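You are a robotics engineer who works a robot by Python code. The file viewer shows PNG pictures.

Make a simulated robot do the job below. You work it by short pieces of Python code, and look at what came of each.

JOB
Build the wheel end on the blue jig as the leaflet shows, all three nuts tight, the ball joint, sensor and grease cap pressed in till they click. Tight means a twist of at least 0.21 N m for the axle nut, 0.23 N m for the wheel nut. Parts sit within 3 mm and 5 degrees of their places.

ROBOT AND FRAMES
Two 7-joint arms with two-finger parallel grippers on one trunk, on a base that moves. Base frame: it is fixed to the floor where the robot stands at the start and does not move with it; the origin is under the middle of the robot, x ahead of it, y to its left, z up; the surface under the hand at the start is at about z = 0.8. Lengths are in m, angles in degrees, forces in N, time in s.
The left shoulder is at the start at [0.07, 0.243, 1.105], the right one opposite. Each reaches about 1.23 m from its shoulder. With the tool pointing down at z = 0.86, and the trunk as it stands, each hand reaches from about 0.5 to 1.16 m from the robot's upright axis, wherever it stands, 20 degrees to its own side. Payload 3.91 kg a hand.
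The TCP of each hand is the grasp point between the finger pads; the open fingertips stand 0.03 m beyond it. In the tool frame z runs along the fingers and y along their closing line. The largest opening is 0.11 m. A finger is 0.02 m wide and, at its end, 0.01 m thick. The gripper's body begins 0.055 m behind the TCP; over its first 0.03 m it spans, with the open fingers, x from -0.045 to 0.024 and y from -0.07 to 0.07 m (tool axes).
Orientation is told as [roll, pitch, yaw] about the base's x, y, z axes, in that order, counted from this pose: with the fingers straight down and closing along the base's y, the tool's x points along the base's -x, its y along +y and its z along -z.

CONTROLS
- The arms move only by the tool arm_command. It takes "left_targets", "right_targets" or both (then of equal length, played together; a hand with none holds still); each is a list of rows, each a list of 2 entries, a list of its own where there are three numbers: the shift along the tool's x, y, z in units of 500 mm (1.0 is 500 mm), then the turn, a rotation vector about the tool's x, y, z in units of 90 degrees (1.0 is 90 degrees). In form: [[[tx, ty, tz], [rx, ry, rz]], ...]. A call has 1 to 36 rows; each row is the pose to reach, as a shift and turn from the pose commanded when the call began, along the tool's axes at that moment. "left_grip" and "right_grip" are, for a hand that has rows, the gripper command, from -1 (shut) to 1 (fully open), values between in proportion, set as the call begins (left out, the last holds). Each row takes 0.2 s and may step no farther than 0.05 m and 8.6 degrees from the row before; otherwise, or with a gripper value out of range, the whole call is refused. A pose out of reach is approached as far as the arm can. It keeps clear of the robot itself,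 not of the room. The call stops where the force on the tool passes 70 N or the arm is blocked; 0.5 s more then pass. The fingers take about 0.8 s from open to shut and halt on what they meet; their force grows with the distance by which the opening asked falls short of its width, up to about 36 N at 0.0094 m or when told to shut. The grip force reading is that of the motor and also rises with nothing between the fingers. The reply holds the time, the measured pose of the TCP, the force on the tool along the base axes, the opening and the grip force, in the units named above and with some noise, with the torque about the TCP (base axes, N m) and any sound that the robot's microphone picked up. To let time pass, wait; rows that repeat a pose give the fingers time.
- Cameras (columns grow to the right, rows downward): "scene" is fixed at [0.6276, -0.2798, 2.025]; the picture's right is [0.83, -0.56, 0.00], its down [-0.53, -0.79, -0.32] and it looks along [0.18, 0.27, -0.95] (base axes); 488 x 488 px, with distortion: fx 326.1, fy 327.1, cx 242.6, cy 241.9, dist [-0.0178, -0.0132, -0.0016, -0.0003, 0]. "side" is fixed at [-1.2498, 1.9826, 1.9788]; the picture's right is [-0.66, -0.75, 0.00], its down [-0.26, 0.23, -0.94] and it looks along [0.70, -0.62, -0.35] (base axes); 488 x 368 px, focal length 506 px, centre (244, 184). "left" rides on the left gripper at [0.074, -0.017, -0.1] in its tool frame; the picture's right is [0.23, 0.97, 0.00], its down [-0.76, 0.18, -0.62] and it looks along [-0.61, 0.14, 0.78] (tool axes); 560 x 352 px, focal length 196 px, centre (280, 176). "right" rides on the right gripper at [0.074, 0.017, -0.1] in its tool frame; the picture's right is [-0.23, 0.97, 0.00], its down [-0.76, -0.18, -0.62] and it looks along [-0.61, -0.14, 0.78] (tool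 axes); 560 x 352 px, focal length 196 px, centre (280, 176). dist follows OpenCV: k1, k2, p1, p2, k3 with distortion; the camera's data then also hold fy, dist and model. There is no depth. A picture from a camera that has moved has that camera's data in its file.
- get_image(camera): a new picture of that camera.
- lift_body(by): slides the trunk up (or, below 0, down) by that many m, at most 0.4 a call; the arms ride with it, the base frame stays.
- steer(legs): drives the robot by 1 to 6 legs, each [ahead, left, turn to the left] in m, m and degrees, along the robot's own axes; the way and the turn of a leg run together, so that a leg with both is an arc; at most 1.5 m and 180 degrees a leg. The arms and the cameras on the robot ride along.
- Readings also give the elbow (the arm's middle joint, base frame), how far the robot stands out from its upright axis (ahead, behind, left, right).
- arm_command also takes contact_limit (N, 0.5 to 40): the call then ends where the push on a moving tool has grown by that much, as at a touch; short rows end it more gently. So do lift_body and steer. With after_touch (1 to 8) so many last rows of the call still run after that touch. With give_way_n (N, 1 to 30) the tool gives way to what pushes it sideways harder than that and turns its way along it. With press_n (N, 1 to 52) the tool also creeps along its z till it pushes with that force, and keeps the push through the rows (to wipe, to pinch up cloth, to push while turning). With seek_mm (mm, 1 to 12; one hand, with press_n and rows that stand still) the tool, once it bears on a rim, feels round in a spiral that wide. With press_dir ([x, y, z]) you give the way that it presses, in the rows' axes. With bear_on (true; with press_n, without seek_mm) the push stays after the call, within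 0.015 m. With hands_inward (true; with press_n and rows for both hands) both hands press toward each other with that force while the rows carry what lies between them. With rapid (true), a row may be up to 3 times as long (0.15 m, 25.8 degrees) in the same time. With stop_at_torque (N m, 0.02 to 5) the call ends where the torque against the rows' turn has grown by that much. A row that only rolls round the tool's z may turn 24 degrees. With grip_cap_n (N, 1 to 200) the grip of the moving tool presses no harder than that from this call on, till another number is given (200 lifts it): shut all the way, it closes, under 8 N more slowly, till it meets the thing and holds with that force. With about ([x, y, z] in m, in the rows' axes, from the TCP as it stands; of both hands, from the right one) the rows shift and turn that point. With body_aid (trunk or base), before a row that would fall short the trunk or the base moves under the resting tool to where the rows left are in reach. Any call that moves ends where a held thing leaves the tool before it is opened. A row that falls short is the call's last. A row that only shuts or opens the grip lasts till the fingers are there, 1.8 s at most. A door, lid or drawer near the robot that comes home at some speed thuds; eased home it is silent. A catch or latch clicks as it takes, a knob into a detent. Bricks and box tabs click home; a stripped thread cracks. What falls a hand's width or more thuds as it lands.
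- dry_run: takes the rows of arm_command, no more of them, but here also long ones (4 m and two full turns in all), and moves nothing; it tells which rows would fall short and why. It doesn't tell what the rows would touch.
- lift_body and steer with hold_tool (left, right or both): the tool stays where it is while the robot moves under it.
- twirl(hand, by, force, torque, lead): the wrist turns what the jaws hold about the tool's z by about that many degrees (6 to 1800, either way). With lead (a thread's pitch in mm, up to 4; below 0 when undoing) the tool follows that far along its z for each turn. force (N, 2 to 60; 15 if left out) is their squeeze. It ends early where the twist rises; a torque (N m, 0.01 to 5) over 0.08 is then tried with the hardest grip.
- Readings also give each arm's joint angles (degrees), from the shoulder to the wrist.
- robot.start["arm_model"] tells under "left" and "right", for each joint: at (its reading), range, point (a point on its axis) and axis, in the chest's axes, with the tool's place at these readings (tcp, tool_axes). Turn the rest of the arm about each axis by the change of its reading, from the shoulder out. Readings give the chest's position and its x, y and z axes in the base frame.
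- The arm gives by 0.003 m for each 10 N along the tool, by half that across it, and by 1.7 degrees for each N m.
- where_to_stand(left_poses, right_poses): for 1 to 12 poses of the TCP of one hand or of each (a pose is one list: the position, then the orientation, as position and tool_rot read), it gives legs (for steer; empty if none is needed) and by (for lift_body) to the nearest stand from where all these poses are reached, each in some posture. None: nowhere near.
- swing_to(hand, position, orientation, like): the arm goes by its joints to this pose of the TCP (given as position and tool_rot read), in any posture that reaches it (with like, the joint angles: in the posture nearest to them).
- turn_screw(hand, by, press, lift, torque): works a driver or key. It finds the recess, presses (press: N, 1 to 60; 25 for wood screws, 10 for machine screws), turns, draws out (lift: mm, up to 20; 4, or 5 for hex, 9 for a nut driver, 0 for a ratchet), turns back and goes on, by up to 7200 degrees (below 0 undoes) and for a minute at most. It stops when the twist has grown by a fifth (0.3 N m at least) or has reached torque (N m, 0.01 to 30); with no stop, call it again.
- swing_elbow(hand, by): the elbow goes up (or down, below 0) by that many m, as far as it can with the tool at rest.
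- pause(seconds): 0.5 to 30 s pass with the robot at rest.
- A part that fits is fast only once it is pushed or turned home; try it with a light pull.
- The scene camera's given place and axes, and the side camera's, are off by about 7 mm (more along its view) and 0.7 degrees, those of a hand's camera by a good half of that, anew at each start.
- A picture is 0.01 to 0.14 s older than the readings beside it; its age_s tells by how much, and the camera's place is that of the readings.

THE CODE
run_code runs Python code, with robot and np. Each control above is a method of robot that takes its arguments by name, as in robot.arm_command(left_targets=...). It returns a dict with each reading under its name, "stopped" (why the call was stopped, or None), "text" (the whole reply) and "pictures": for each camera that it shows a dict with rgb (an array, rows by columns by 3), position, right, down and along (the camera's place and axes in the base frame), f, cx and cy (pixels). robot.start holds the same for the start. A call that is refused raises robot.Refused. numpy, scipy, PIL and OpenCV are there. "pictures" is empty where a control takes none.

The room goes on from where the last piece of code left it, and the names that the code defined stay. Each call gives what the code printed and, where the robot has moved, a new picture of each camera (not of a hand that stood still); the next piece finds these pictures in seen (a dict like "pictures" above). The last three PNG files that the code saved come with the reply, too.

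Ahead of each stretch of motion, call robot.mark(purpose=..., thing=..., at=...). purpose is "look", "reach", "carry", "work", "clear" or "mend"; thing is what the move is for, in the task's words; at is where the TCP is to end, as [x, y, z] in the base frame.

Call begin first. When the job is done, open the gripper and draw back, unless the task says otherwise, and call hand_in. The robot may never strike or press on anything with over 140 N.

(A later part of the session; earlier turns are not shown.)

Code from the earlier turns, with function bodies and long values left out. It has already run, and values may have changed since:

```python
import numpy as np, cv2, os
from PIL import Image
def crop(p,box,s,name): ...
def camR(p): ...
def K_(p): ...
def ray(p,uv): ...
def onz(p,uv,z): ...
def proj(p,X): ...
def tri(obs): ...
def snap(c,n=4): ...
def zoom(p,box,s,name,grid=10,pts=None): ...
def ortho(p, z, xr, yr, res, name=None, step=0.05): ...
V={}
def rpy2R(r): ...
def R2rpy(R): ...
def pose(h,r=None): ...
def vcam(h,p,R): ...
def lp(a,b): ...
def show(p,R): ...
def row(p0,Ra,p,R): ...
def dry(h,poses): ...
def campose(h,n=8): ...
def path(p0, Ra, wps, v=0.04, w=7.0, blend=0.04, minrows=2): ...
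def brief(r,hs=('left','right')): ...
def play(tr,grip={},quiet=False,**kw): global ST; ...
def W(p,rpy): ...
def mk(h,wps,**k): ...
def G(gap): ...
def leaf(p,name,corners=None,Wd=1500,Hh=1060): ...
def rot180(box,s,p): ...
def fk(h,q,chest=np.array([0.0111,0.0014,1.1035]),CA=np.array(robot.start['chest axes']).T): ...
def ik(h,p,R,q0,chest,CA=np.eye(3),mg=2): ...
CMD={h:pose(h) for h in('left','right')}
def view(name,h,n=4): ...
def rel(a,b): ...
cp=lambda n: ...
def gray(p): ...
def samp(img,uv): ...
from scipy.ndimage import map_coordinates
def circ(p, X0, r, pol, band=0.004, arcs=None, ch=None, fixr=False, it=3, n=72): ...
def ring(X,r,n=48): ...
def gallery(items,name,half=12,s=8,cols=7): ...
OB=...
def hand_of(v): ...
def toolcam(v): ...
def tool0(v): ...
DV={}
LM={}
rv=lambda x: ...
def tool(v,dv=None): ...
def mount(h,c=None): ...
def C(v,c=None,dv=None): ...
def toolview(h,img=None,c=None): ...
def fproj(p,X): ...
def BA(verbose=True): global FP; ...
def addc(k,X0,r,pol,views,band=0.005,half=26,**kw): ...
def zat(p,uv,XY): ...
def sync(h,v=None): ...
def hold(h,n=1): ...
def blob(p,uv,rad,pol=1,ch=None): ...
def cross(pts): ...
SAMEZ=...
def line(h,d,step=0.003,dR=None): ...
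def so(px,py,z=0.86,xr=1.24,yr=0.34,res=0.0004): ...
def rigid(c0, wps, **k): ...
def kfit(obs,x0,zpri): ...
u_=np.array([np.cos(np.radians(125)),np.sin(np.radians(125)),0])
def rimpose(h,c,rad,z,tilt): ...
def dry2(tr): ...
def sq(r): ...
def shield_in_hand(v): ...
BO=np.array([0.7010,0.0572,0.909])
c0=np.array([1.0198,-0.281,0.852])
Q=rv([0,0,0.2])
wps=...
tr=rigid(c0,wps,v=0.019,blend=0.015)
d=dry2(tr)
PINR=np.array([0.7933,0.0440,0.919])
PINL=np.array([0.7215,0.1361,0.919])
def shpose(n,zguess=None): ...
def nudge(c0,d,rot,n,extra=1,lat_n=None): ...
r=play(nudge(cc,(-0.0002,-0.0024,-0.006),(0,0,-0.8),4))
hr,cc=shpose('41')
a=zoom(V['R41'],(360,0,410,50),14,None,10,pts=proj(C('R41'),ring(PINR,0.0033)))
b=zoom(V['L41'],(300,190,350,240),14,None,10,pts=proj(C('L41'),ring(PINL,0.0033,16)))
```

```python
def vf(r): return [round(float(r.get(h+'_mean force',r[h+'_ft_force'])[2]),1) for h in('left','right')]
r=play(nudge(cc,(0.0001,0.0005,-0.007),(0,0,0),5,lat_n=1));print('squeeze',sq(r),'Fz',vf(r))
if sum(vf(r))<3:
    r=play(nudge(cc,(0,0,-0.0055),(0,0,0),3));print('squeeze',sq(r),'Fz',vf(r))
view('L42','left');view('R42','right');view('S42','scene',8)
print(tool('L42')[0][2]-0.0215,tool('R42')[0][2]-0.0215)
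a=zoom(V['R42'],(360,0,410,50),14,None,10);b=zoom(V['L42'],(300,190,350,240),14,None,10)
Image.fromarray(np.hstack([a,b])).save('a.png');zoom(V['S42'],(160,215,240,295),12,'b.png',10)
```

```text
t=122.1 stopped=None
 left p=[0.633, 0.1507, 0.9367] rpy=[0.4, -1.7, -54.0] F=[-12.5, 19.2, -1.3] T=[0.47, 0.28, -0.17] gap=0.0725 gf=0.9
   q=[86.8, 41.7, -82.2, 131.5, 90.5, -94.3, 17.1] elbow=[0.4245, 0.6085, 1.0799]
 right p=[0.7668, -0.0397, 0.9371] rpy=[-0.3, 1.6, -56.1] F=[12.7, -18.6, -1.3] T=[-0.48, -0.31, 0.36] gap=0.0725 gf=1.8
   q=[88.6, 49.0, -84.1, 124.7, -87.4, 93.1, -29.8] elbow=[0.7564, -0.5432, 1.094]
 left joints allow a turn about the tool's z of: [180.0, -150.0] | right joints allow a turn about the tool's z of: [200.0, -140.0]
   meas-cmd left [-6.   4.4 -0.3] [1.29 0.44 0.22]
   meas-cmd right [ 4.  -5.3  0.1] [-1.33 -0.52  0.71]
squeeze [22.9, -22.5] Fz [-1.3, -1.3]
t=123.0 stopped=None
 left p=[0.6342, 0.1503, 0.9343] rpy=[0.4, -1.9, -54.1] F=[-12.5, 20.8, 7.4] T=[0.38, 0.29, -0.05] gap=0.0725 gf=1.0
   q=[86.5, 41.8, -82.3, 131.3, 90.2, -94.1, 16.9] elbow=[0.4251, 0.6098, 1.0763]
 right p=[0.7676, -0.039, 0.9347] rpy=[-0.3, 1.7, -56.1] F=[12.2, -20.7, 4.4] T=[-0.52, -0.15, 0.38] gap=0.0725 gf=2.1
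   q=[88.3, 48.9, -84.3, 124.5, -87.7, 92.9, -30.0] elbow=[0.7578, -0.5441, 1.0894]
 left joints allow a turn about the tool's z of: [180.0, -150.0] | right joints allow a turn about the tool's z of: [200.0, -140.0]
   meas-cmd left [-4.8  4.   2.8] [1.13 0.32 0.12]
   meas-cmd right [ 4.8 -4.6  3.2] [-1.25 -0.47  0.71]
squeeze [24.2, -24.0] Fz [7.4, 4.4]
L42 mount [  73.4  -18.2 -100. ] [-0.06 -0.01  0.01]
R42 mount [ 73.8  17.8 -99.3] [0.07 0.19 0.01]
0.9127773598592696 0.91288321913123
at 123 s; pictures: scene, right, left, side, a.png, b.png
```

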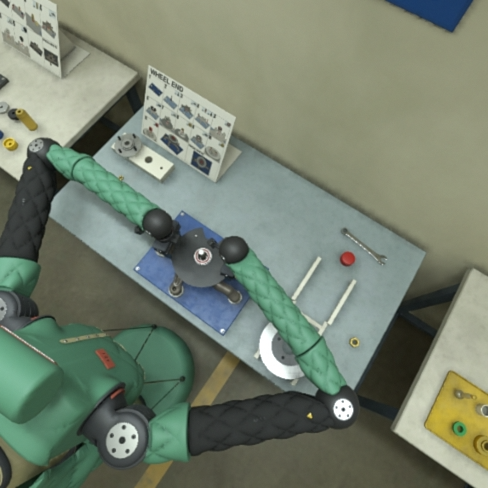

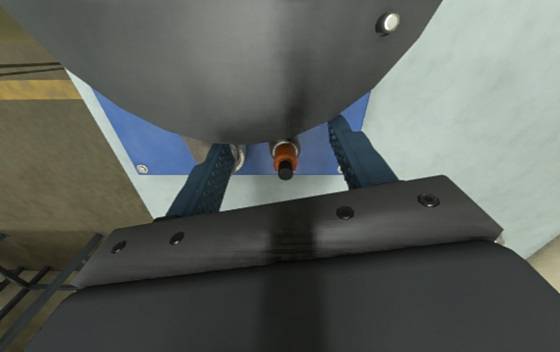

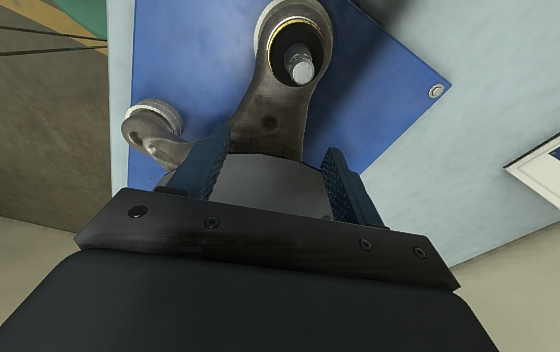

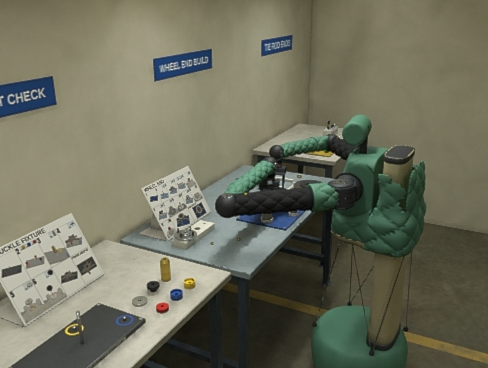

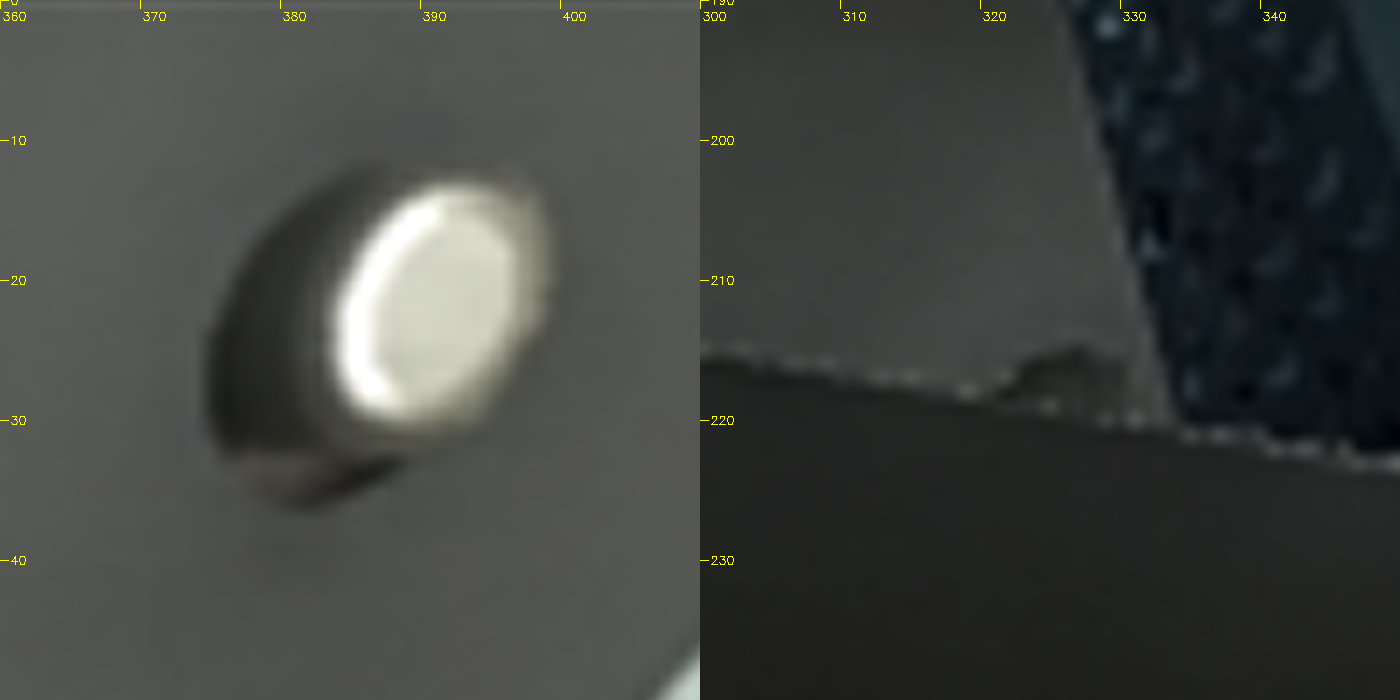

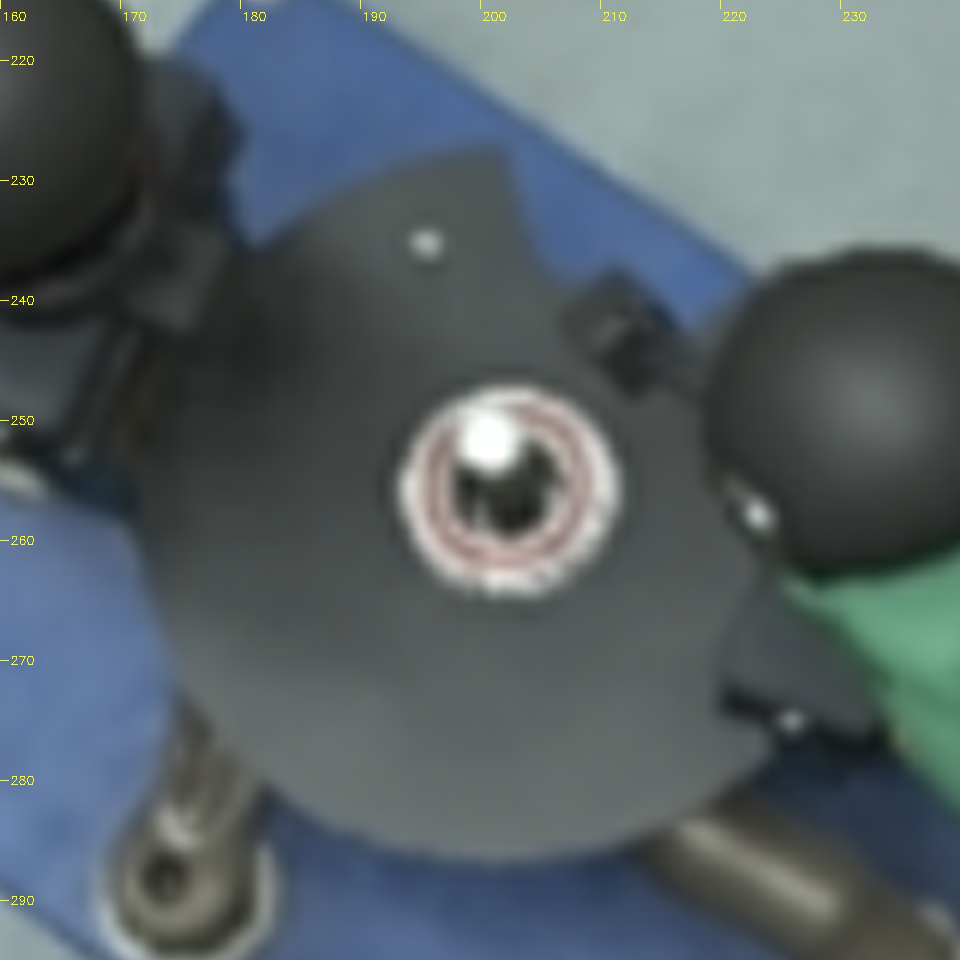

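```python
def hexfit(p,X0,af,ch=(1,1,-2),a0=None,sides=None,band=0.002):
    # regular hexagon in a level plane: centre, across-flats, direction of a flat's normal
    img=p['rgb'].astype(np.float32)@np.array(ch,np.float32)
    def pts(v,off):
        o=[]
        for k in (sides or range(6)):
            a=np.radians(v[3]+60*k);n=np.array([np.cos(a),np.sin(a),0]);t=np.array([-n[1],n[0],0])
            o+=[np.r_[v[0],v[1],X0[2]]+n*(v[2]/2+off)+t*s*v[2]*0.24 for s in np.linspace(-1,1,7)]
        return fproj(p,np.array(o))
    def score(v):
        a=pts(v,-0.0005);b=pts(v,0.0005)
        return -np.mean(map_coordinates(img,[a[:,1],a[:,0]],order=1,mode='nearest')-map_coordinates(img,[b[:,1],b[:,0]],order=1,mode='nearest'))
    from scipy.optimize import minimize
    best=None
    for a in ([a0] if a0 is not None else np.arange(0,60,7.5)):
        s=minimize(lambda w:score([X0[0]+w[0]/1000,X0[1]+w[1]/1000,af+w[2]/1000,a+w[3]*4]),np.zeros(4),method='Nelder-Mead',options=dict(initial_simplex=np.vstack([np.zeros(4),np.eye(4)*0.6]),xatol=0.02,fatol=0.01))
        v=[X0[0]+s.x[0]/1000,X0[1]+s.x[1]/1000,af+s.x[2]/1000,a+s.x[3]*4]
        if best is None or s.fun<best[0]: best=(s.fun,v)
    v=best[1];return dict(X=np.r_[v[0],v[1],X0[2]],af=v[2],a=v[3]%60,score=-best[0])
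def hexpts(X,af,a): return np.array([X+af/np.sqrt(3)*np.array([np.cos(np.radians(a+30+60*k)),np.sin(np.radians(a+30+60*k)),0]) for k in range(6)])
AN=LM['anut'].copy()
o=[ortho(C(v),AN[2],(AN[0]-0.03,AN[0]+0.03),(AN[1]-0.03,AN[1]+0.03),0.00015,None,0.01)[:400,:400] for v in('R3','R36','R39')]
print(hexfit(C('R3'),AN,0.03,ch=(1,1,-1)))
Image.fromarray(np.hstack(o)).save('a.png')
HC=(LM['hsR']+LM['hsF']+LM['hsL']+LM['hsN'])/4;print(HC,LM['hubC'])
for v in('L18','L19'):
    c_=C(v)
    for nm,z,r_ in[('hole',0.866,0.0108),('top',0.866,0.0225),('flange',0.845,0.06)]:
        c=circ(c_,(*HC[:2],z),r_,0,0.003,arcs=[(-130,10)]);print(v,nm,None if c is None else (c['X'].round(4),round(c['r'],4),round(c['rms']*1000,2)))
P_=[ring((*HC[:2],z),r_,64) for z,r_ in[(0.8356,0.06),(0.845,0.06),(0.845,0.028),(0.853,0.028),(0.866,0.0225),(0.866,0.0108)]]
zoom(V['L3'],(480,0,560,90),12,'b.png',10,pts=proj(C('L3'),np.vstack(P_)))
zoom(V['L19'],(295,0,530,120),6,'c.png',10,pts=proj(C('L19'),np.vstack(P_)))
```

```text
{'X': array([ 0.9935, -0.4935,  0.8131]), 'af': np.float64(0.029448852515943275), 'a': np.float64(11.307009590570416), 'score': np.float64(69.2851791381836)}
[0.6989 0.6721 0.8741] [0.6986 0.6713 0.8668]
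L18 hole (array([0.6993, 0.6715, 0.866 ]), np.float64(0.0108), np.float64(0.09))
L18 top (array([0.6969, 0.6722, 0.866 ]), np.float64(0.0244), np.float64(0.21))
L18 flange (array([0.7004, 0.674 , 0.845 ]), np.float64(0.0584), np.float64(0.17))
L19 hole (array([0.6985, 0.6723, 0.866 ]), np.float64(0.0108), np.float64(0.08))
L19 top (array([0.699 , 0.6718, 0.866 ]), np.float64(0.0217), np.float64(0.35))
L19 flange (array([0.6982, 0.6774, 0.845 ]), np.float64(0.0616), np.float64(0.36))
at 123 s; pictures: a.png, b.png, c.png
```

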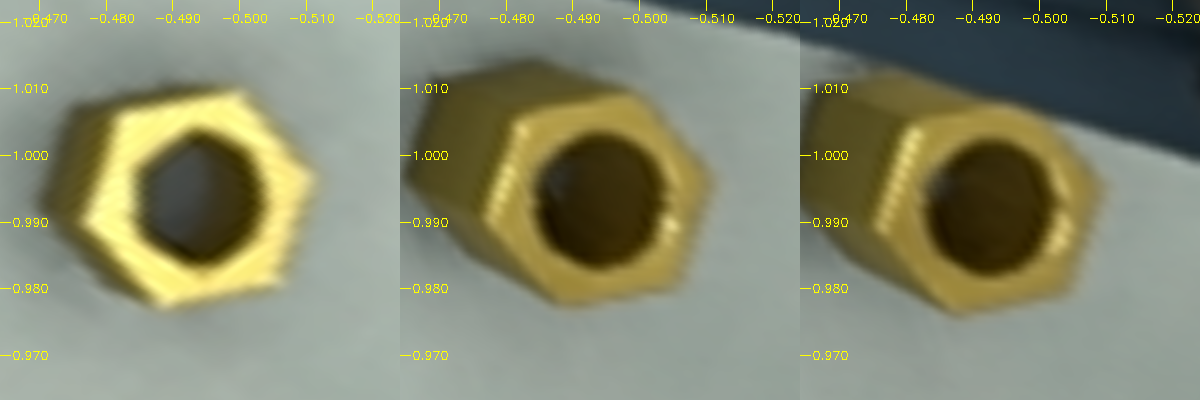

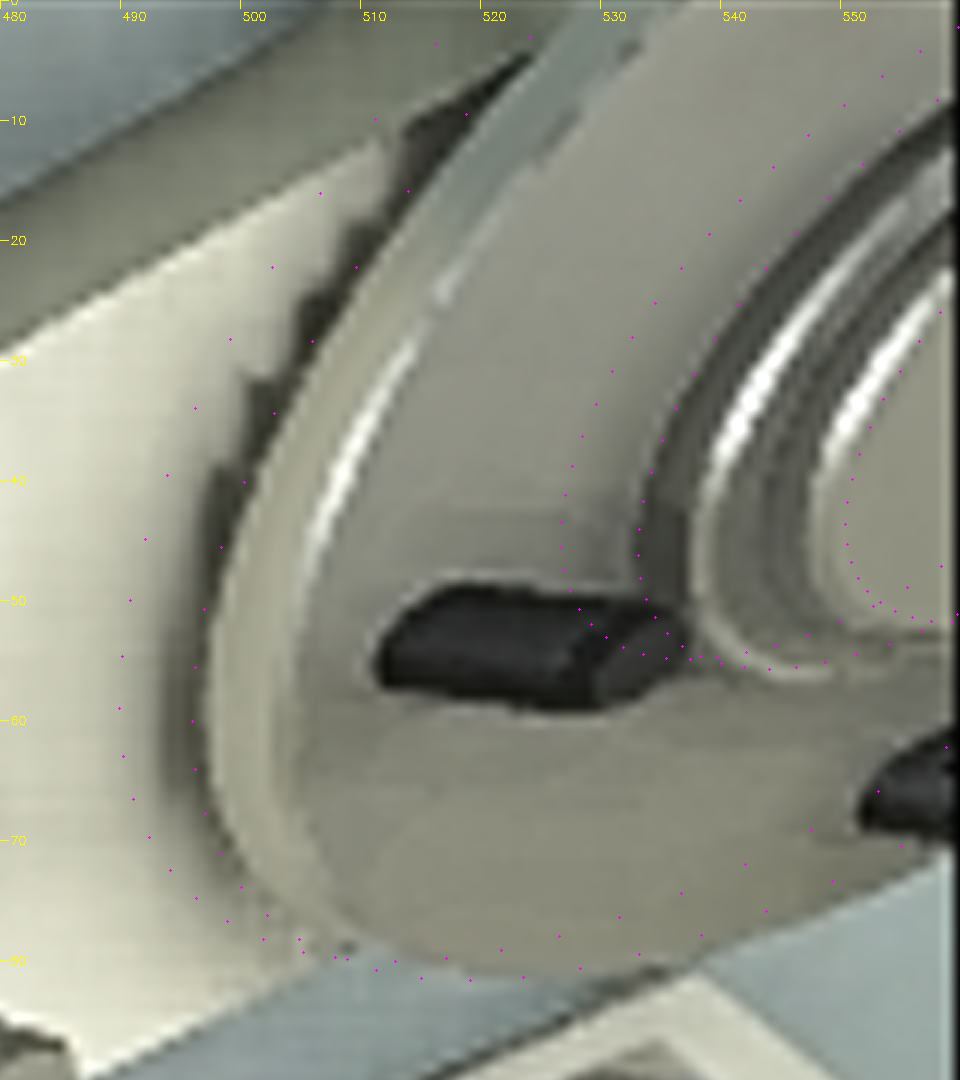

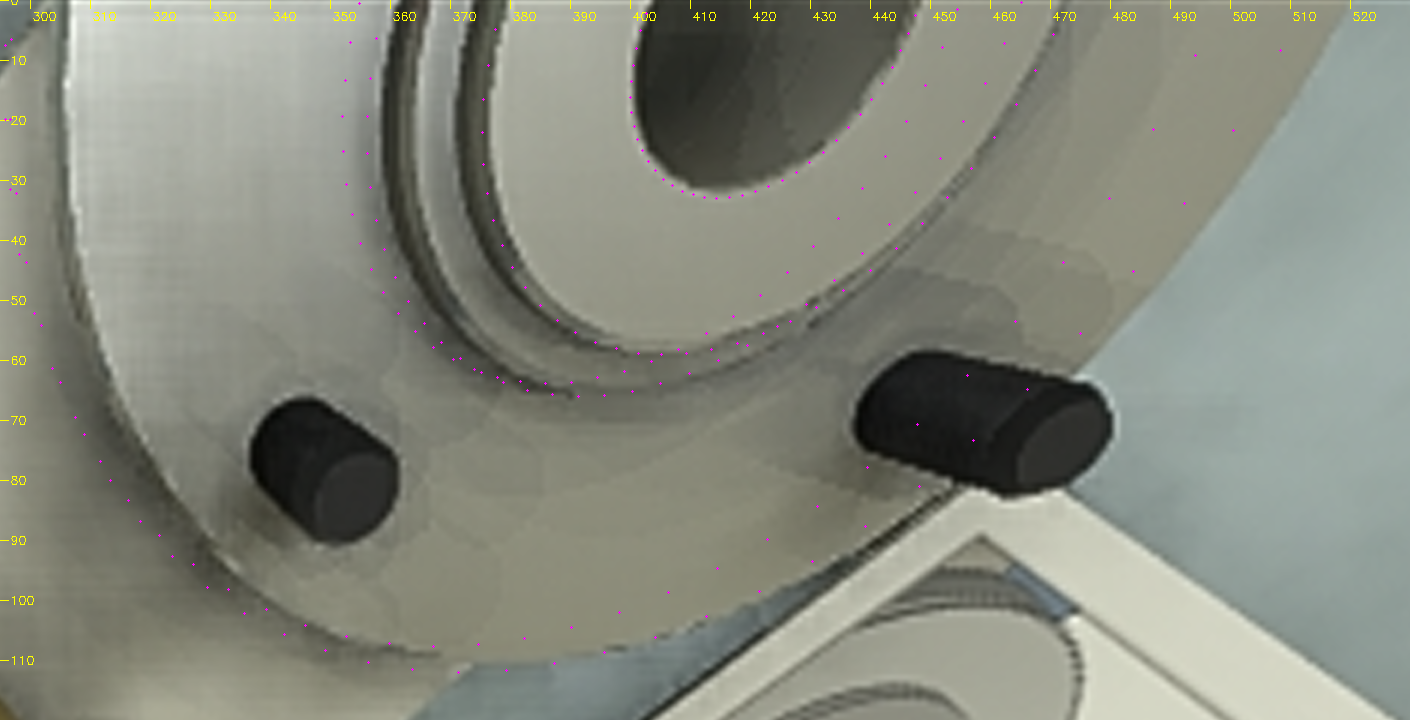

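```python
robot.mark(purpose='clear',thing='dust shield',at=list(pose('left')[0]+0.008*u_+[0,0,0.02]))
tr={'left':line('left',0.014*u_+[0,0,0.004],0.005),'right':line('right',-0.014*u_+[0,0,0.004],0.005)}
r=play(tr)
view('L43','left');view('R43','right');sync('left','L43');sync('right','R43')
HC=np.array([0.6988,0.672,0.866]);AN=np.array([0.9934,-0.4939,0.813])
pl,Rl=CMD['left'];pr,Rr=CMD['right']
wl=[(pl+[0,0,0.06],Rl),W((HC[0],HC[1],0.99),(0,0,-69)),W((HC[0],HC[1],0.93),(0,0,-69))]
wr=[(pr+[0,0,0.06],Rr),W((AN[0],AN[1],0.96),(0,0,-18.7)),W((AN[0],AN[1],0.885),(0,0,-18.7))]
tr={'left':mk('left',wl,blend=0.025),'right':mk('right',wr,blend=0.025)}
n=max(len(t) for t in tr.values());tr={h:t+[t[-1]]*(n-len(t)) for h,t in tr.items()}
d=dry2(tr);print(d)
if d.startswith('every'):
    robot.mark(purpose='reach',thing='hub',at=[HC[0],HC[1],0.886])
    r=play(tr,grip={'left':1,'right':G(0.05)})
    view('L44','left');view('R44','right');view('S44','scene',8)
    zoom(C('L44'),(180,40,380,220),6,'a.png',10,pts=proj(C('L44'),[LM[k] for k in('hsR','hsF','hsL','hsN')]+[HC]))
    zoom(V['S44'],(140,205,270,320),9,'b.png',10)
```

```text
t=124.7 stopped=None
 left p=[0.6267, 0.1571, 0.9354] rpy=[0.2, -3.0, -54.0] F=[-0.4, -0.2, -0.3] T=[0.02, -0.03, 0.02] gap=0.072 gf=0.0
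   q=[86.2, 43.2, -81.7, 132.4, 90.1, -93.3, 16.6] elbow=[0.4113, 0.6189, 1.0776]
 right p=[0.7724, -0.0468, 0.9344] rpy=[-0.2, 2.8, -56.6] F=[0.7, -0.4, 0.0] T=[-0.01, 0.02, -0.03] gap=0.0717 gf=0.0
   q=[87.9, 50.3, -83.7, 124.6, -87.2, 92.2, -30.8] elbow=[0.7541, -0.5556, 1.0872]
 left joints allow a turn about the tool's z of: [180.0, -150.0] | right joints allow a turn about the tool's z of: [200.0, -140.0]
   meas-cmd left [-4.3 -0.7 -0.1] [ 0.12 -0.16  0.21]
   meas-cmd right [ 1.6 -1.  -1.1] [-0.28  0.06  0.21]
L43 mount [  72.5  -16.7 -100.8] [-0.16  0.02 -0.07]
R43 mount [  74.2   16.6 -101.7] [ 0.03  0.23 -0.02]
every row is in reach
t=128.7 stopped=None
 left p=[0.7013, 0.674, 0.9297] rpy=[-0.3, 0.1, -68.8] F=[0.4, -0.5, 0.5] T=[0.01, 0.01, -0.03] gap=0.1098 gf=0.0
   q=[85.6, 67.7, -81.1, 93.4, 88.5, -94.7, -61.8] elbow=[0.1964, 0.6952, 1.0836]
 right p=[0.9915, -0.4957, 0.8854] rpy=[0.2, 0.0, -18.9] F=[0.0, -0.7, -0.2] T=[-0.01, 0.03, 0.0] gap=0.0495 gf=0.0
   q=[84.7, 80.7, -85.7, 98.6, -91.0, 88.7, -124.9] elbow=[0.5603, -0.7629, 1.0841]
 left joints allow a turn about the tool's z of: [110.0, -230.0] | right joints allow a turn about the tool's z of: [290.0, -40.0]
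   meas-cmd left [ 2.5  2.  -0.3] [-0.01  0.32  0.2 ]
   meas-cmd right [-1.9 -1.8  0.4] [ 0.19 -0.06 -0.2 ]
L44 mount [  71.7  -16.1 -100.9] [-0.14 -0.02  0.24]
R44 mount [ 73.1  18.5 -98.3] [ 0.02  0.18 -0.01]
at 129 s; pictures: scene, right, left, side, a.png, b.png
```

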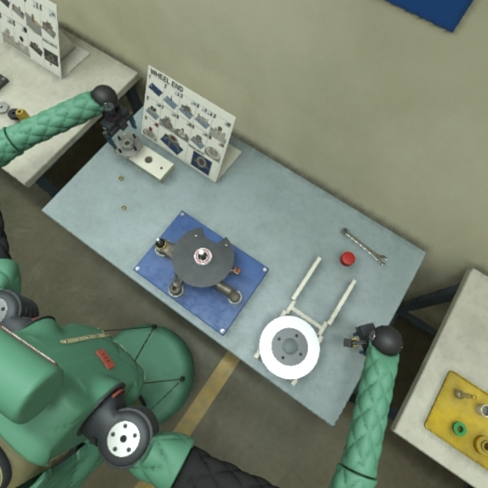

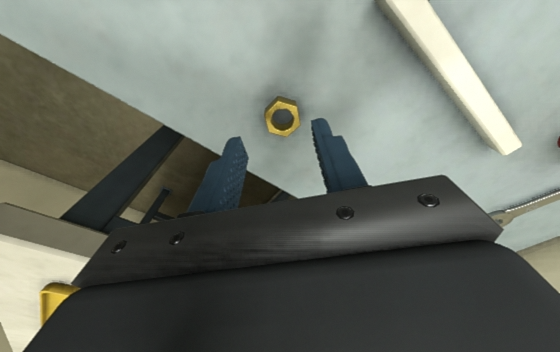

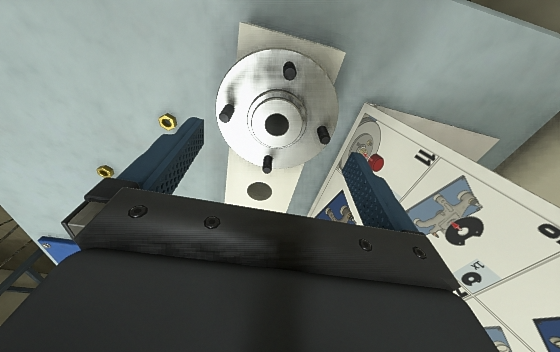

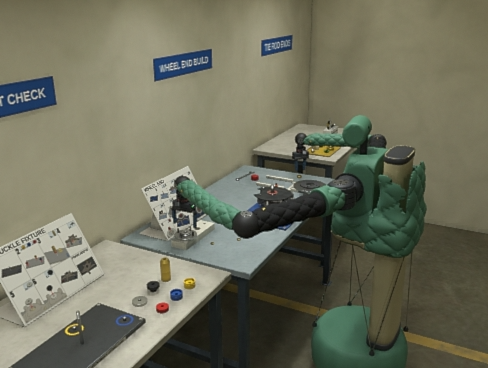

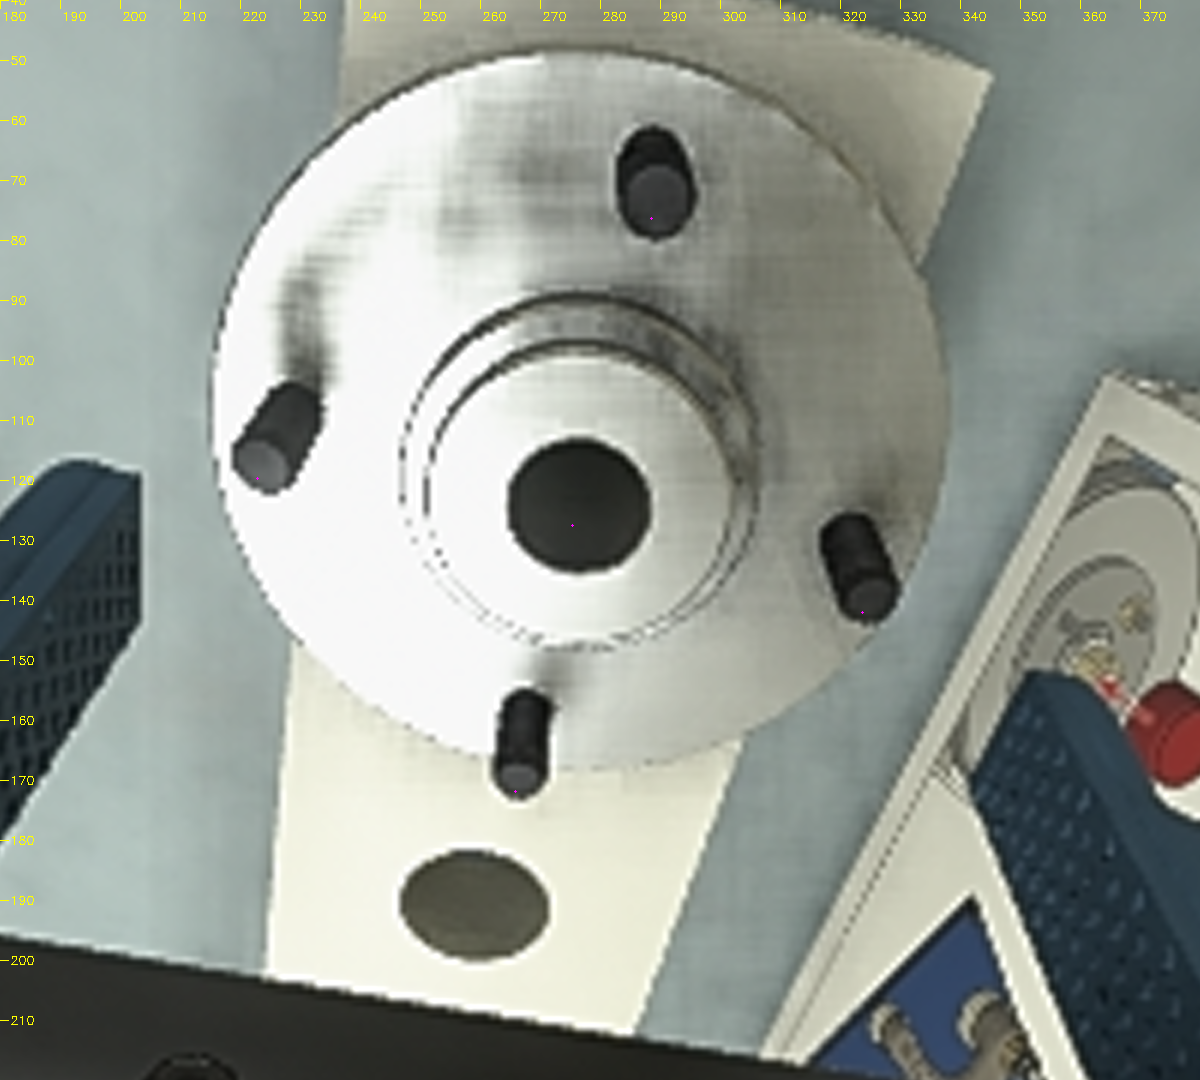

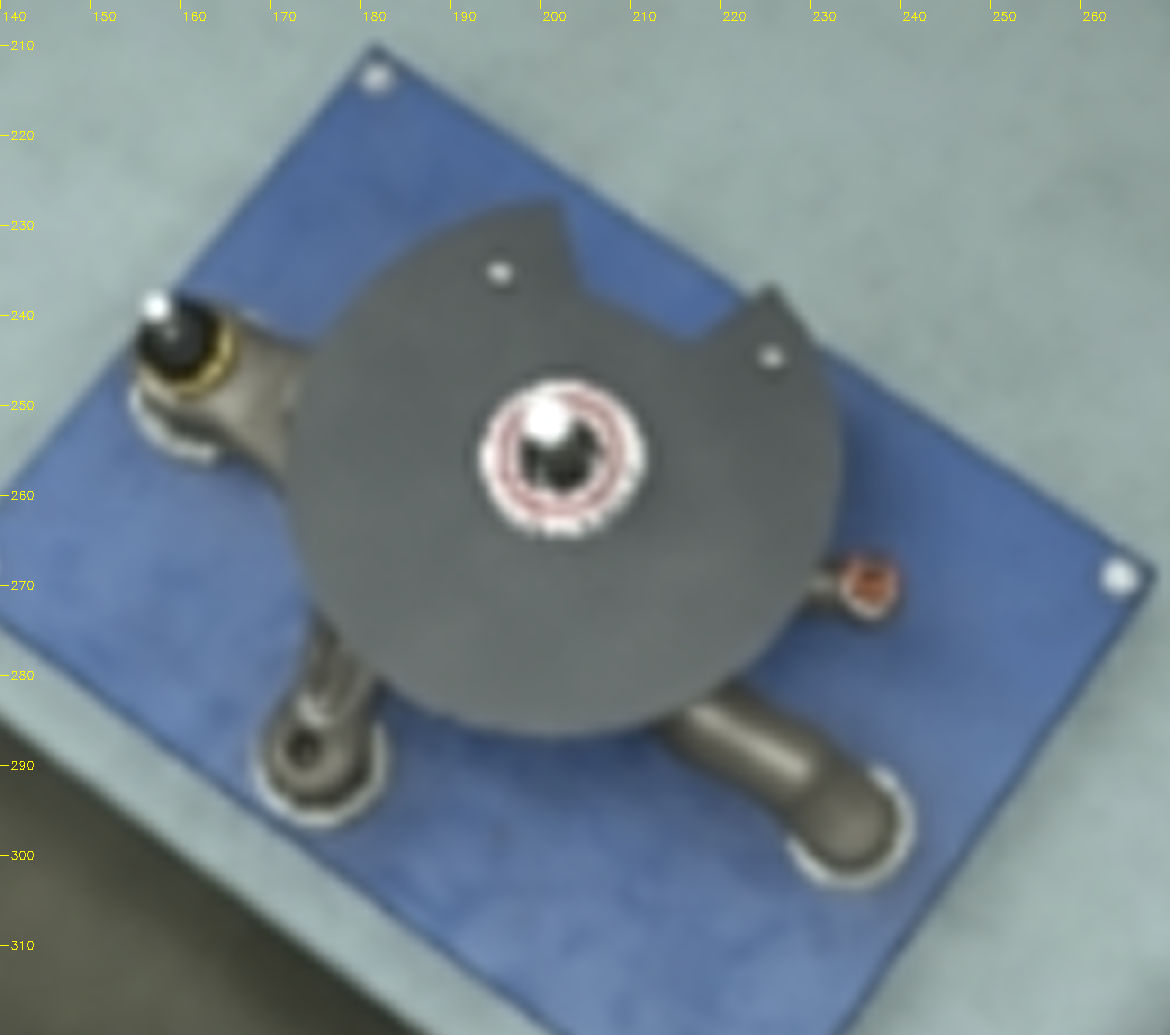

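```python
OB['hsL']['L44']=(289.6,73.2);OB['hsN']['L44']=(223.8,117.3);OB['hsF']['L44']=(325,139.6);OB['hsR']['L44']=(266.2,169.6)
OB['hsR']['L19']=(354.6,82.7);OB['hsF']['L19']=(472.5,73.7)
its=[]
addc('hubC',onz(C('L44'),(276.5,124.3),0.863),0.0108,-1,['L44'],band=0.002)
addc('hubC',onz(C('L19'),(424,-2),0.863),0.0108,-1,['L19'],band=0.002)
addc('hubC',(*HC[:2],0.865),0.0108,-1,['L18'],band=0.003)
OB['bjh']={'L44':(259.3,191)};
addc('bjh',onz(C('L44'),(259.3,191),0.835),0.016,-1,['L44','L23'],band=0.003)
SAMEZ[3]=['rackFR','rackNR','bjh']
its+=[(k+' '+v,V[v],OB[k][v]) for k in('hsL','hsN','hsF','hsR') for v in OB[k] if v in('L44','L19')];gallery(its,'a.png',half=22,s=5,cols=6)
BA(False)
for k in('hubC','hsR','hsF','hsL','hsN','bjh','rackNR','peg'): print(k,LM[k])
print(DV['L44'],DV['L19'],DV['L18'])
HC=LM['hubC'].copy();L44=C('L44')
for z in(0.846,0.849,0.852):
    c=circ(L44,(*HC[:2],z),0.057,1,0.003,arcs=[(130,230),(-110,-20)]);print(z,c['X'],c['r'],c['rms'])
print('stud foot',zat(L44,(288.9,67.5),LM['hsL']),zat(L44,(229,109.3),LM['hsN']),zat(L44,(321.5,130.2),LM['hsF']))
```

```text
hubC L44 [0.6988 0.6736 0.863 ] 0.0109 rms 0.07 72
hubC L19 [0.6992 0.6738 0.863 ] 0.011 rms 0.07 38
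hubC L18 [0.6995 0.6717 0.865 ] 0.0108 rms 0.08 29
bjh L44 [0.7384 0.5707 0.835 ] 0.0169 rms 0.17 72
bjh L23 [0.7393 0.5701 0.835 ] 0.0171 rms 0.08 72
  big L0 hsF [0.8 0.2]
finger left [[0.1, 0.3], [0.2, -0.5], [0.1, -0.4], [-0.3, 1.2]]
finger right [[-0.2, 0.1], [0.1, 0.3], [-0.1, 0.1], [-0.2, -0.3]]
left [ 0.34  1.37 -1.47  0.36 -0.05 -0.19] +- [0.59 0.34 1.09 0.11 0.07 0.06]
right [-6.35 -0.06  1.13 -0.07 -0.05  0.13] +- [0.57 0.31 1.1  0.1  0.08 0.06]
scene [  4.46   7.49 -13.5    0.22   0.69  -0.01] +- [3.37 4.49 1.54 0.2  0.15 0.06]
side [-0.  0. -0.  0.  0.  0.] +- [ 6.   6.  12.   0.6  0.6  0.6]
fp [-0.31  0.84  0.04] cost 57.2
hubC [0.6992 0.6733 0.863 ]
hsR [0.7153 0.6316 0.8726]
hsF [0.7408 0.6899 0.8725]
hsL [0.683  0.7154 0.8725]
hsN [0.6571 0.6574 0.8725]
bjh [0.7391 0.5702 0.8348]
rackNR [0.7335 0.4613 0.8348]
peg [0.7017 0.0573 0.8211]
[ 0.3869 -0.2267  0.0838 -0.0157 -0.0091  0.0262] [ 0.0248 -0.567   0.0264  0.0064  0.0064 -0.0035] [-0.2166  0.4831 -0.3255  0.001  -0.0265  0.0457]
0.846 [0.6994 0.6712 0.846 ] 0.058146666890789796 0.00016512379540143535
0.849 [0.6988 0.6722 0.849 ] 0.057202404986039644 0.0001791065361400994
0.852 [0.6981 0.6732 0.852 ] 0.05627175667791871 0.00017473046964993494
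stud foot (np.float64(0.8494716224695522), np.float64(0.0001616243326902173)) (np.float64(0.8528527300269145), np.float64(0.0002989960983268293)) (np.float64(0.8531875604367646), np.float64(6.270402028192505e-05))
at 129 s; pictures: a.png
```

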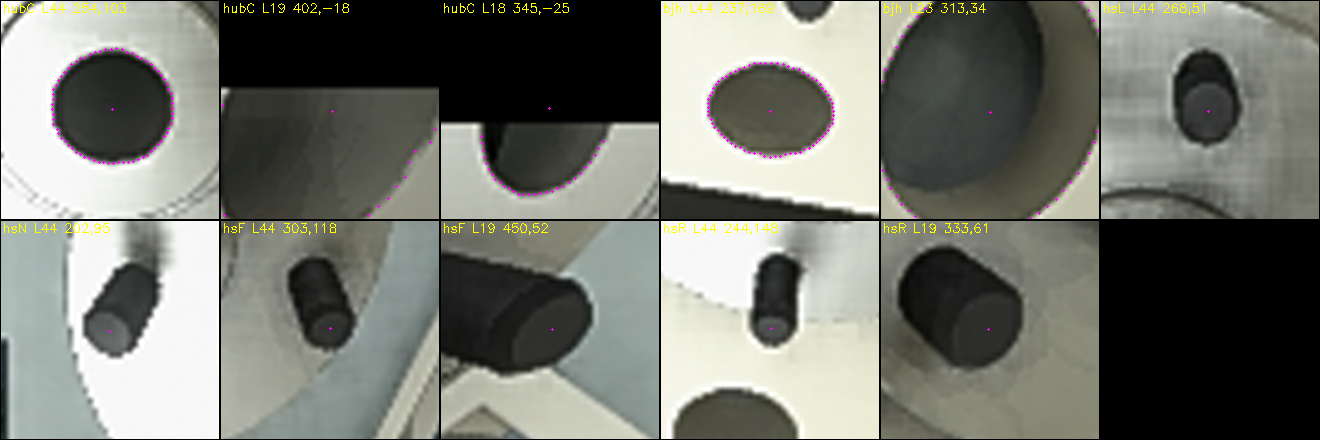

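```python
HC=np.array([0.6991,0.6735,0.863])
sync('left','L44')
r=play({'left':mk('left',[W((HC[0],HC[1],0.912),(0,0,-68.8)),W((HC[0],HC[1],0.885),(0,0,-68.8))],v=0.015,blend=0.008)})
view('L45','left');p,R=tool('L45')
c=circ(C('L45'),HC,0.0109,-1,0.003);e=c['X']-p;print(c['X'],p,R.T@e)
if np.abs(e[:2]).max()<0.004:
    q=CMD['left'][0]+np.r_[e[:2],0]
    r=play({'left':[(q,CMD['left'][1])]*4},grip={'left':-1})
    view('L46','left');p,R=tool('L46')
    c=circ(C('L46'),HC,0.0109,-1,0.003);HH=R.T@(c['X']-p);print(c['X'],p,HH,c['uv'])
```

```text
t=130.0 stopped=None
 left p=[0.6968, 0.6724, 0.885] rpy=[0.0, -0.4, -69.0] F=[0.2, -0.3, -0.7] T=[-0.02, 0.02, 0.01] gap=0.1098 gf=0.1
   q=[82.2, 68.3, -81.5, 94.1, 87.3, -90.9, -61.8] elbow=[0.1883, 0.6988, 1.0701]
 left joints allow a turn about the tool's z of: [110.0, -230.0]
   meas-cmd left [-2.3 -1.1  0. ] [-0.37 -0.14 -0.2 ]
L45 mount [  71.5  -17.  -100.1] [-0.08 -0.07  0.07]
[0.6986 0.6721 0.863 ] [0.6974 0.6715 0.8851] [0.0003 0.0014 0.0221]
t=131.3 stopped=None
 left p=[0.6994, 0.673, 0.8852] rpy=[0.3, 0.1, -69.0] F=[-2.0, 1.0, 1.1] T=[-0.11, -0.14, -0.02] gap=0.0991 gf=35.7
   q=[82.2, 68.2, -81.5, 94.1, 86.9, -90.8, -61.7] elbow=[0.192, 0.6962, 1.0708]
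 left joints allow a turn about the tool's z of: [110.0, -230.0]
   meas-cmd left [-1.  -1.1  0.2] [ 0.2  -0.24 -0.2 ]
L46 mount [ 71.3 -17.5 -99.8] [-0.   -0.08 -0.03]
[0.6995 0.6725 0.863 ] [0.6997 0.6719 0.8851] [ 0.0006 -0.0001  0.0221] [278.6841 151.9846]
at 131 s; pictures: scene, left, side
```

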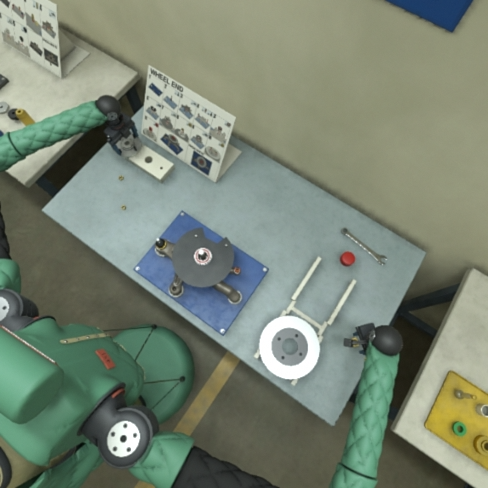

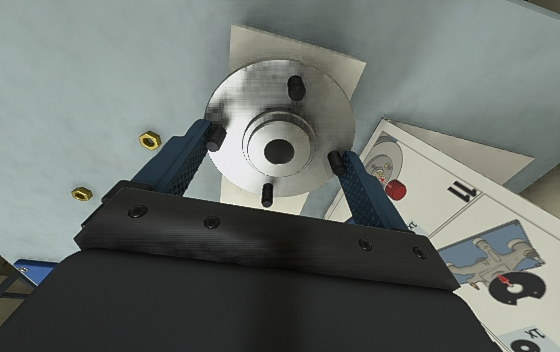

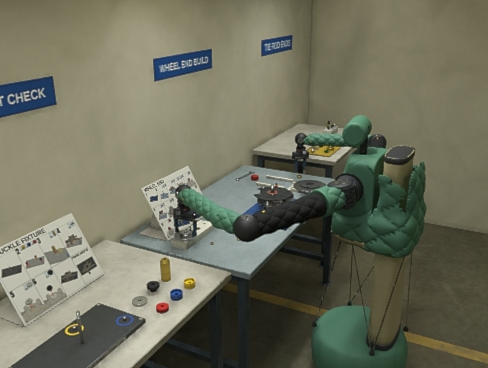

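```python
ob=[]
for v,uv in(('L32',(280.5,164.5)),('L33',(280.7,175.3))):
    c=circ(C(v),onz(C(v),uv,0.963),0.009,1,0.0015,arcs=[(40,230)]);print(v,c['X'],c['r']);ob.append((C(v),c['uv']))
c=circ(C('S44'),(0.7016,0.057,0.963),0.009,1,0.003);print(c['X']);ob.append((C('S11'),circ(C('S11'),(0.7016,0.057,0.963),0.009,1,0.003)['uv']))
print(tri(ob))
AXT=np.array([0.7016,0.0571,0.963])
sync('left','L46');p,R=CMD['left']
robot.mark(purpose='carry',thing='hub',at=[AXT[0],AXT[1],0.968])
Rh=rpy2R((0,0,-69))
wp=[(p+[0,0,0.085],R),(np.array([0.70,0.45,1.065]),Rh),(np.array([AXT[0],AXT[1],1.065]),Rh)]
print(dry('left',wp))
r=play({'left':mk('left',wp,v=0.032,blend=0.025)})
view('L47','left');view('S47','scene',6);view('D47','side',8);L47=C('L47')
p,R=tool('L47');c=circ(L47,p+R@HH,0.0109,-1,0.003);print(R.T@(c['X']-p),c['uv'],p,R2rpy(R))
zoom(L47,(0,0,560,230),2.6,'a.png',20,pts=proj(L47,[LM[k] for k in('sFL','sFR','sNR')]+[PINL,PINR]))
zoom(V['D47'],(235,160,315,225),14,'b.png',10)
```

```text
L32 [0.7025 0.0582 0.963 ] 0.00883115656295314
L33 [0.7021 0.0569 0.963 ] 0.008936526720423115
[0.7012 0.0561 0.963 ]
(array([0.702 , 0.0574, 0.963 ]), [array([-1.4, -0. ]), array([ 0.4, -0.4]), array([ 0.1, -0.2])])
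every row is in reach
t=136.6 stopped=None
 left p=[0.7013, 0.0595, 1.0672] rpy=[0.3, 0.1, -69.0] F=[-0.6, 0.0, -11.4] T=[-0.01, 0.01, -0.02] gap=0.0991 gf=35.5
   q=[96.8, 27.5, -77.6, 118.3, 102.2, -100.5, 5.3] elbow=[0.5214, 0.522, 1.1656]
 left joints allow a turn about the tool's z of: [170.0, -170.0]
   meas-cmd left [-0.3  2.4  2.2] [ 0.2  -0.24 -0.  ]
L47 mount [ 72.5 -16.9 -99.4] [ 0.14 -0.04 -0.07]
[ 0.0006 -0.0001  0.0221] [278.6739 152.0179] [0.7016 0.0591 1.0668] [  0.1871   0.1012 -68.9869]
at 137 s; pictures: scene, left, side, a.png, b.png
```

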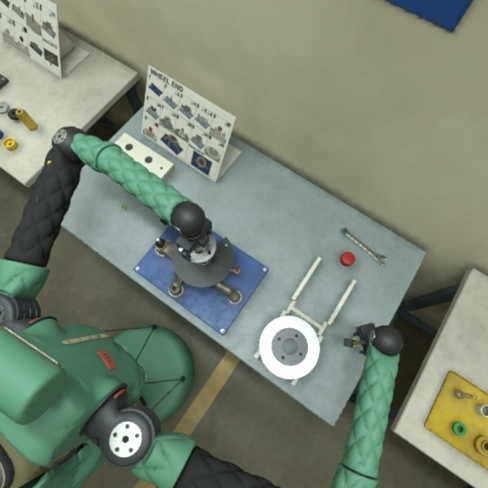

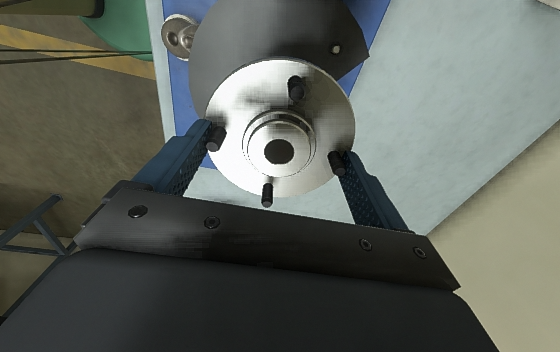

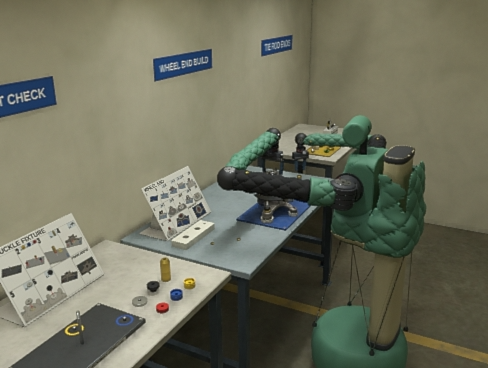

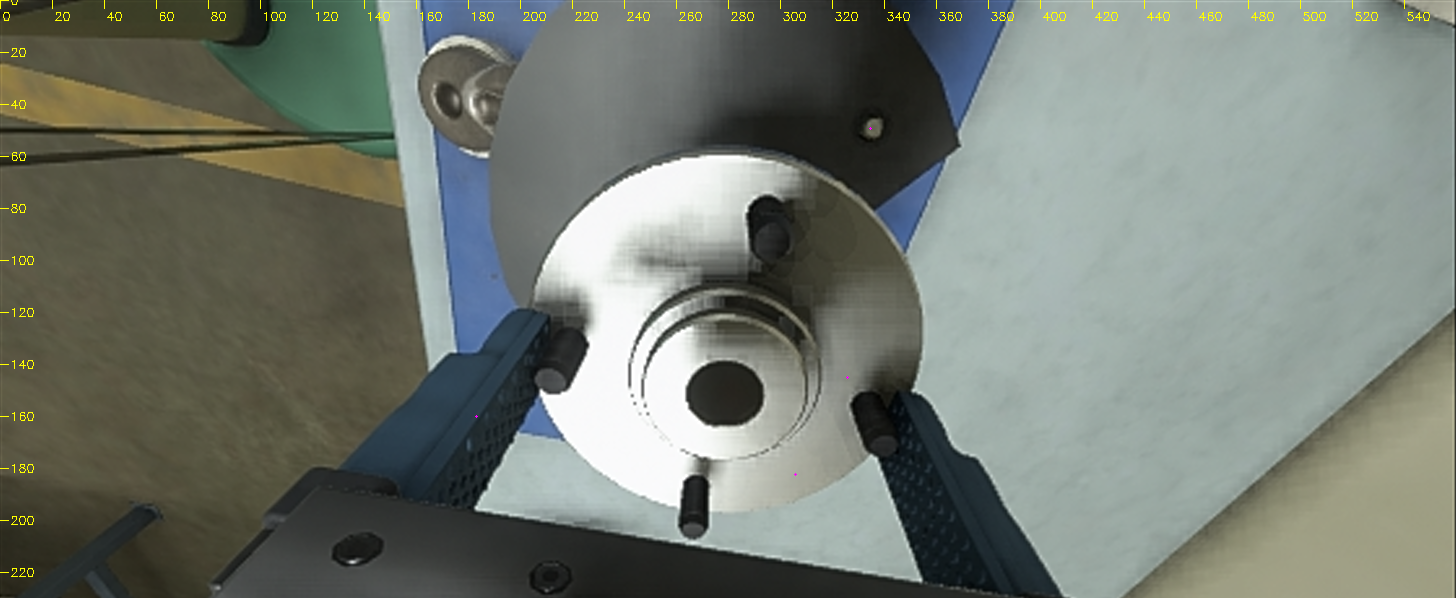

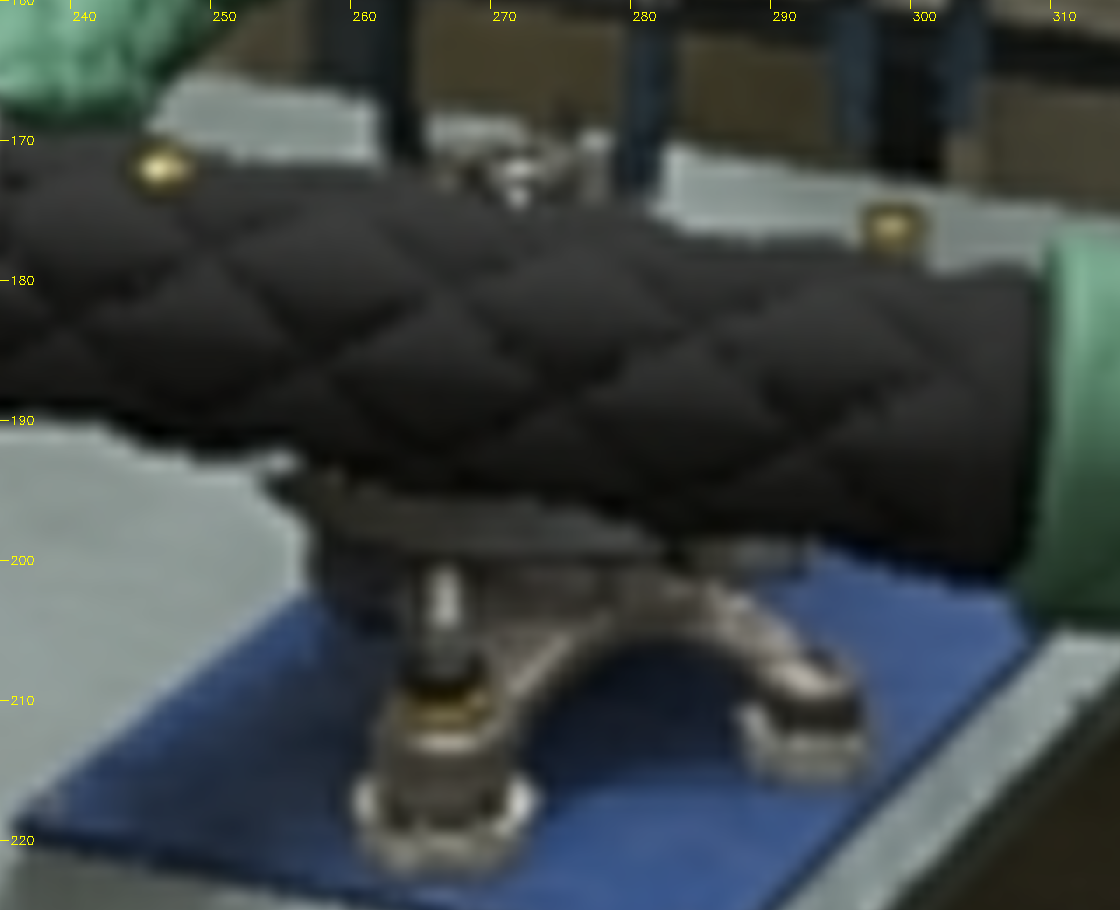

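```python
print('pin check',onz(L47,blob(V['L47'],(335.8,49),6,1),0.9195)-PINL)
sync('left','L47');p,R=CMD['left']
d=np.array([0.0003,-0.0024,0]);Rh=rpy2R((0,0,-69))
tr=[(p+d*min(1,(i+1)/2)+[0,0,-0.0045*(i+1)],Rh) for i in range(23)]
r=play({'left':tr},contact_limit=8)
```

```text
pin check [0.0009 0.0008 0.0005]
t=139.4 stopped=stopped in row 12 (left hand): the force on the tool changed by as much as was asked; the commanded pose now lies on the row's line, as far along as the tool got
 left p=[0.7015, 0.0563, 1.0244] rpy=[0.1, 0.3, -68.9] F=[0.8, 1.9, -12.2] T=[0.11, -0.05, 0.0] gap=0.0991 gf=35.9
   q=[93.7, 27.5, -79.8, 119.5, 98.2, -98.7, 5.7] elbow=[0.5263, 0.5205, 1.1365]
 left joints allow a turn about the tool's z of: [170.0, -170.0] | stopped in row 12 (left hand): the force on the tool changed by as much as was asked; the commanded pose now lies on the row's line, as far along as the tool got
   meas-cmd left [0. 0. 0.] [0. 0. 0.]
at 139 s; pictures: scene, left, side
```

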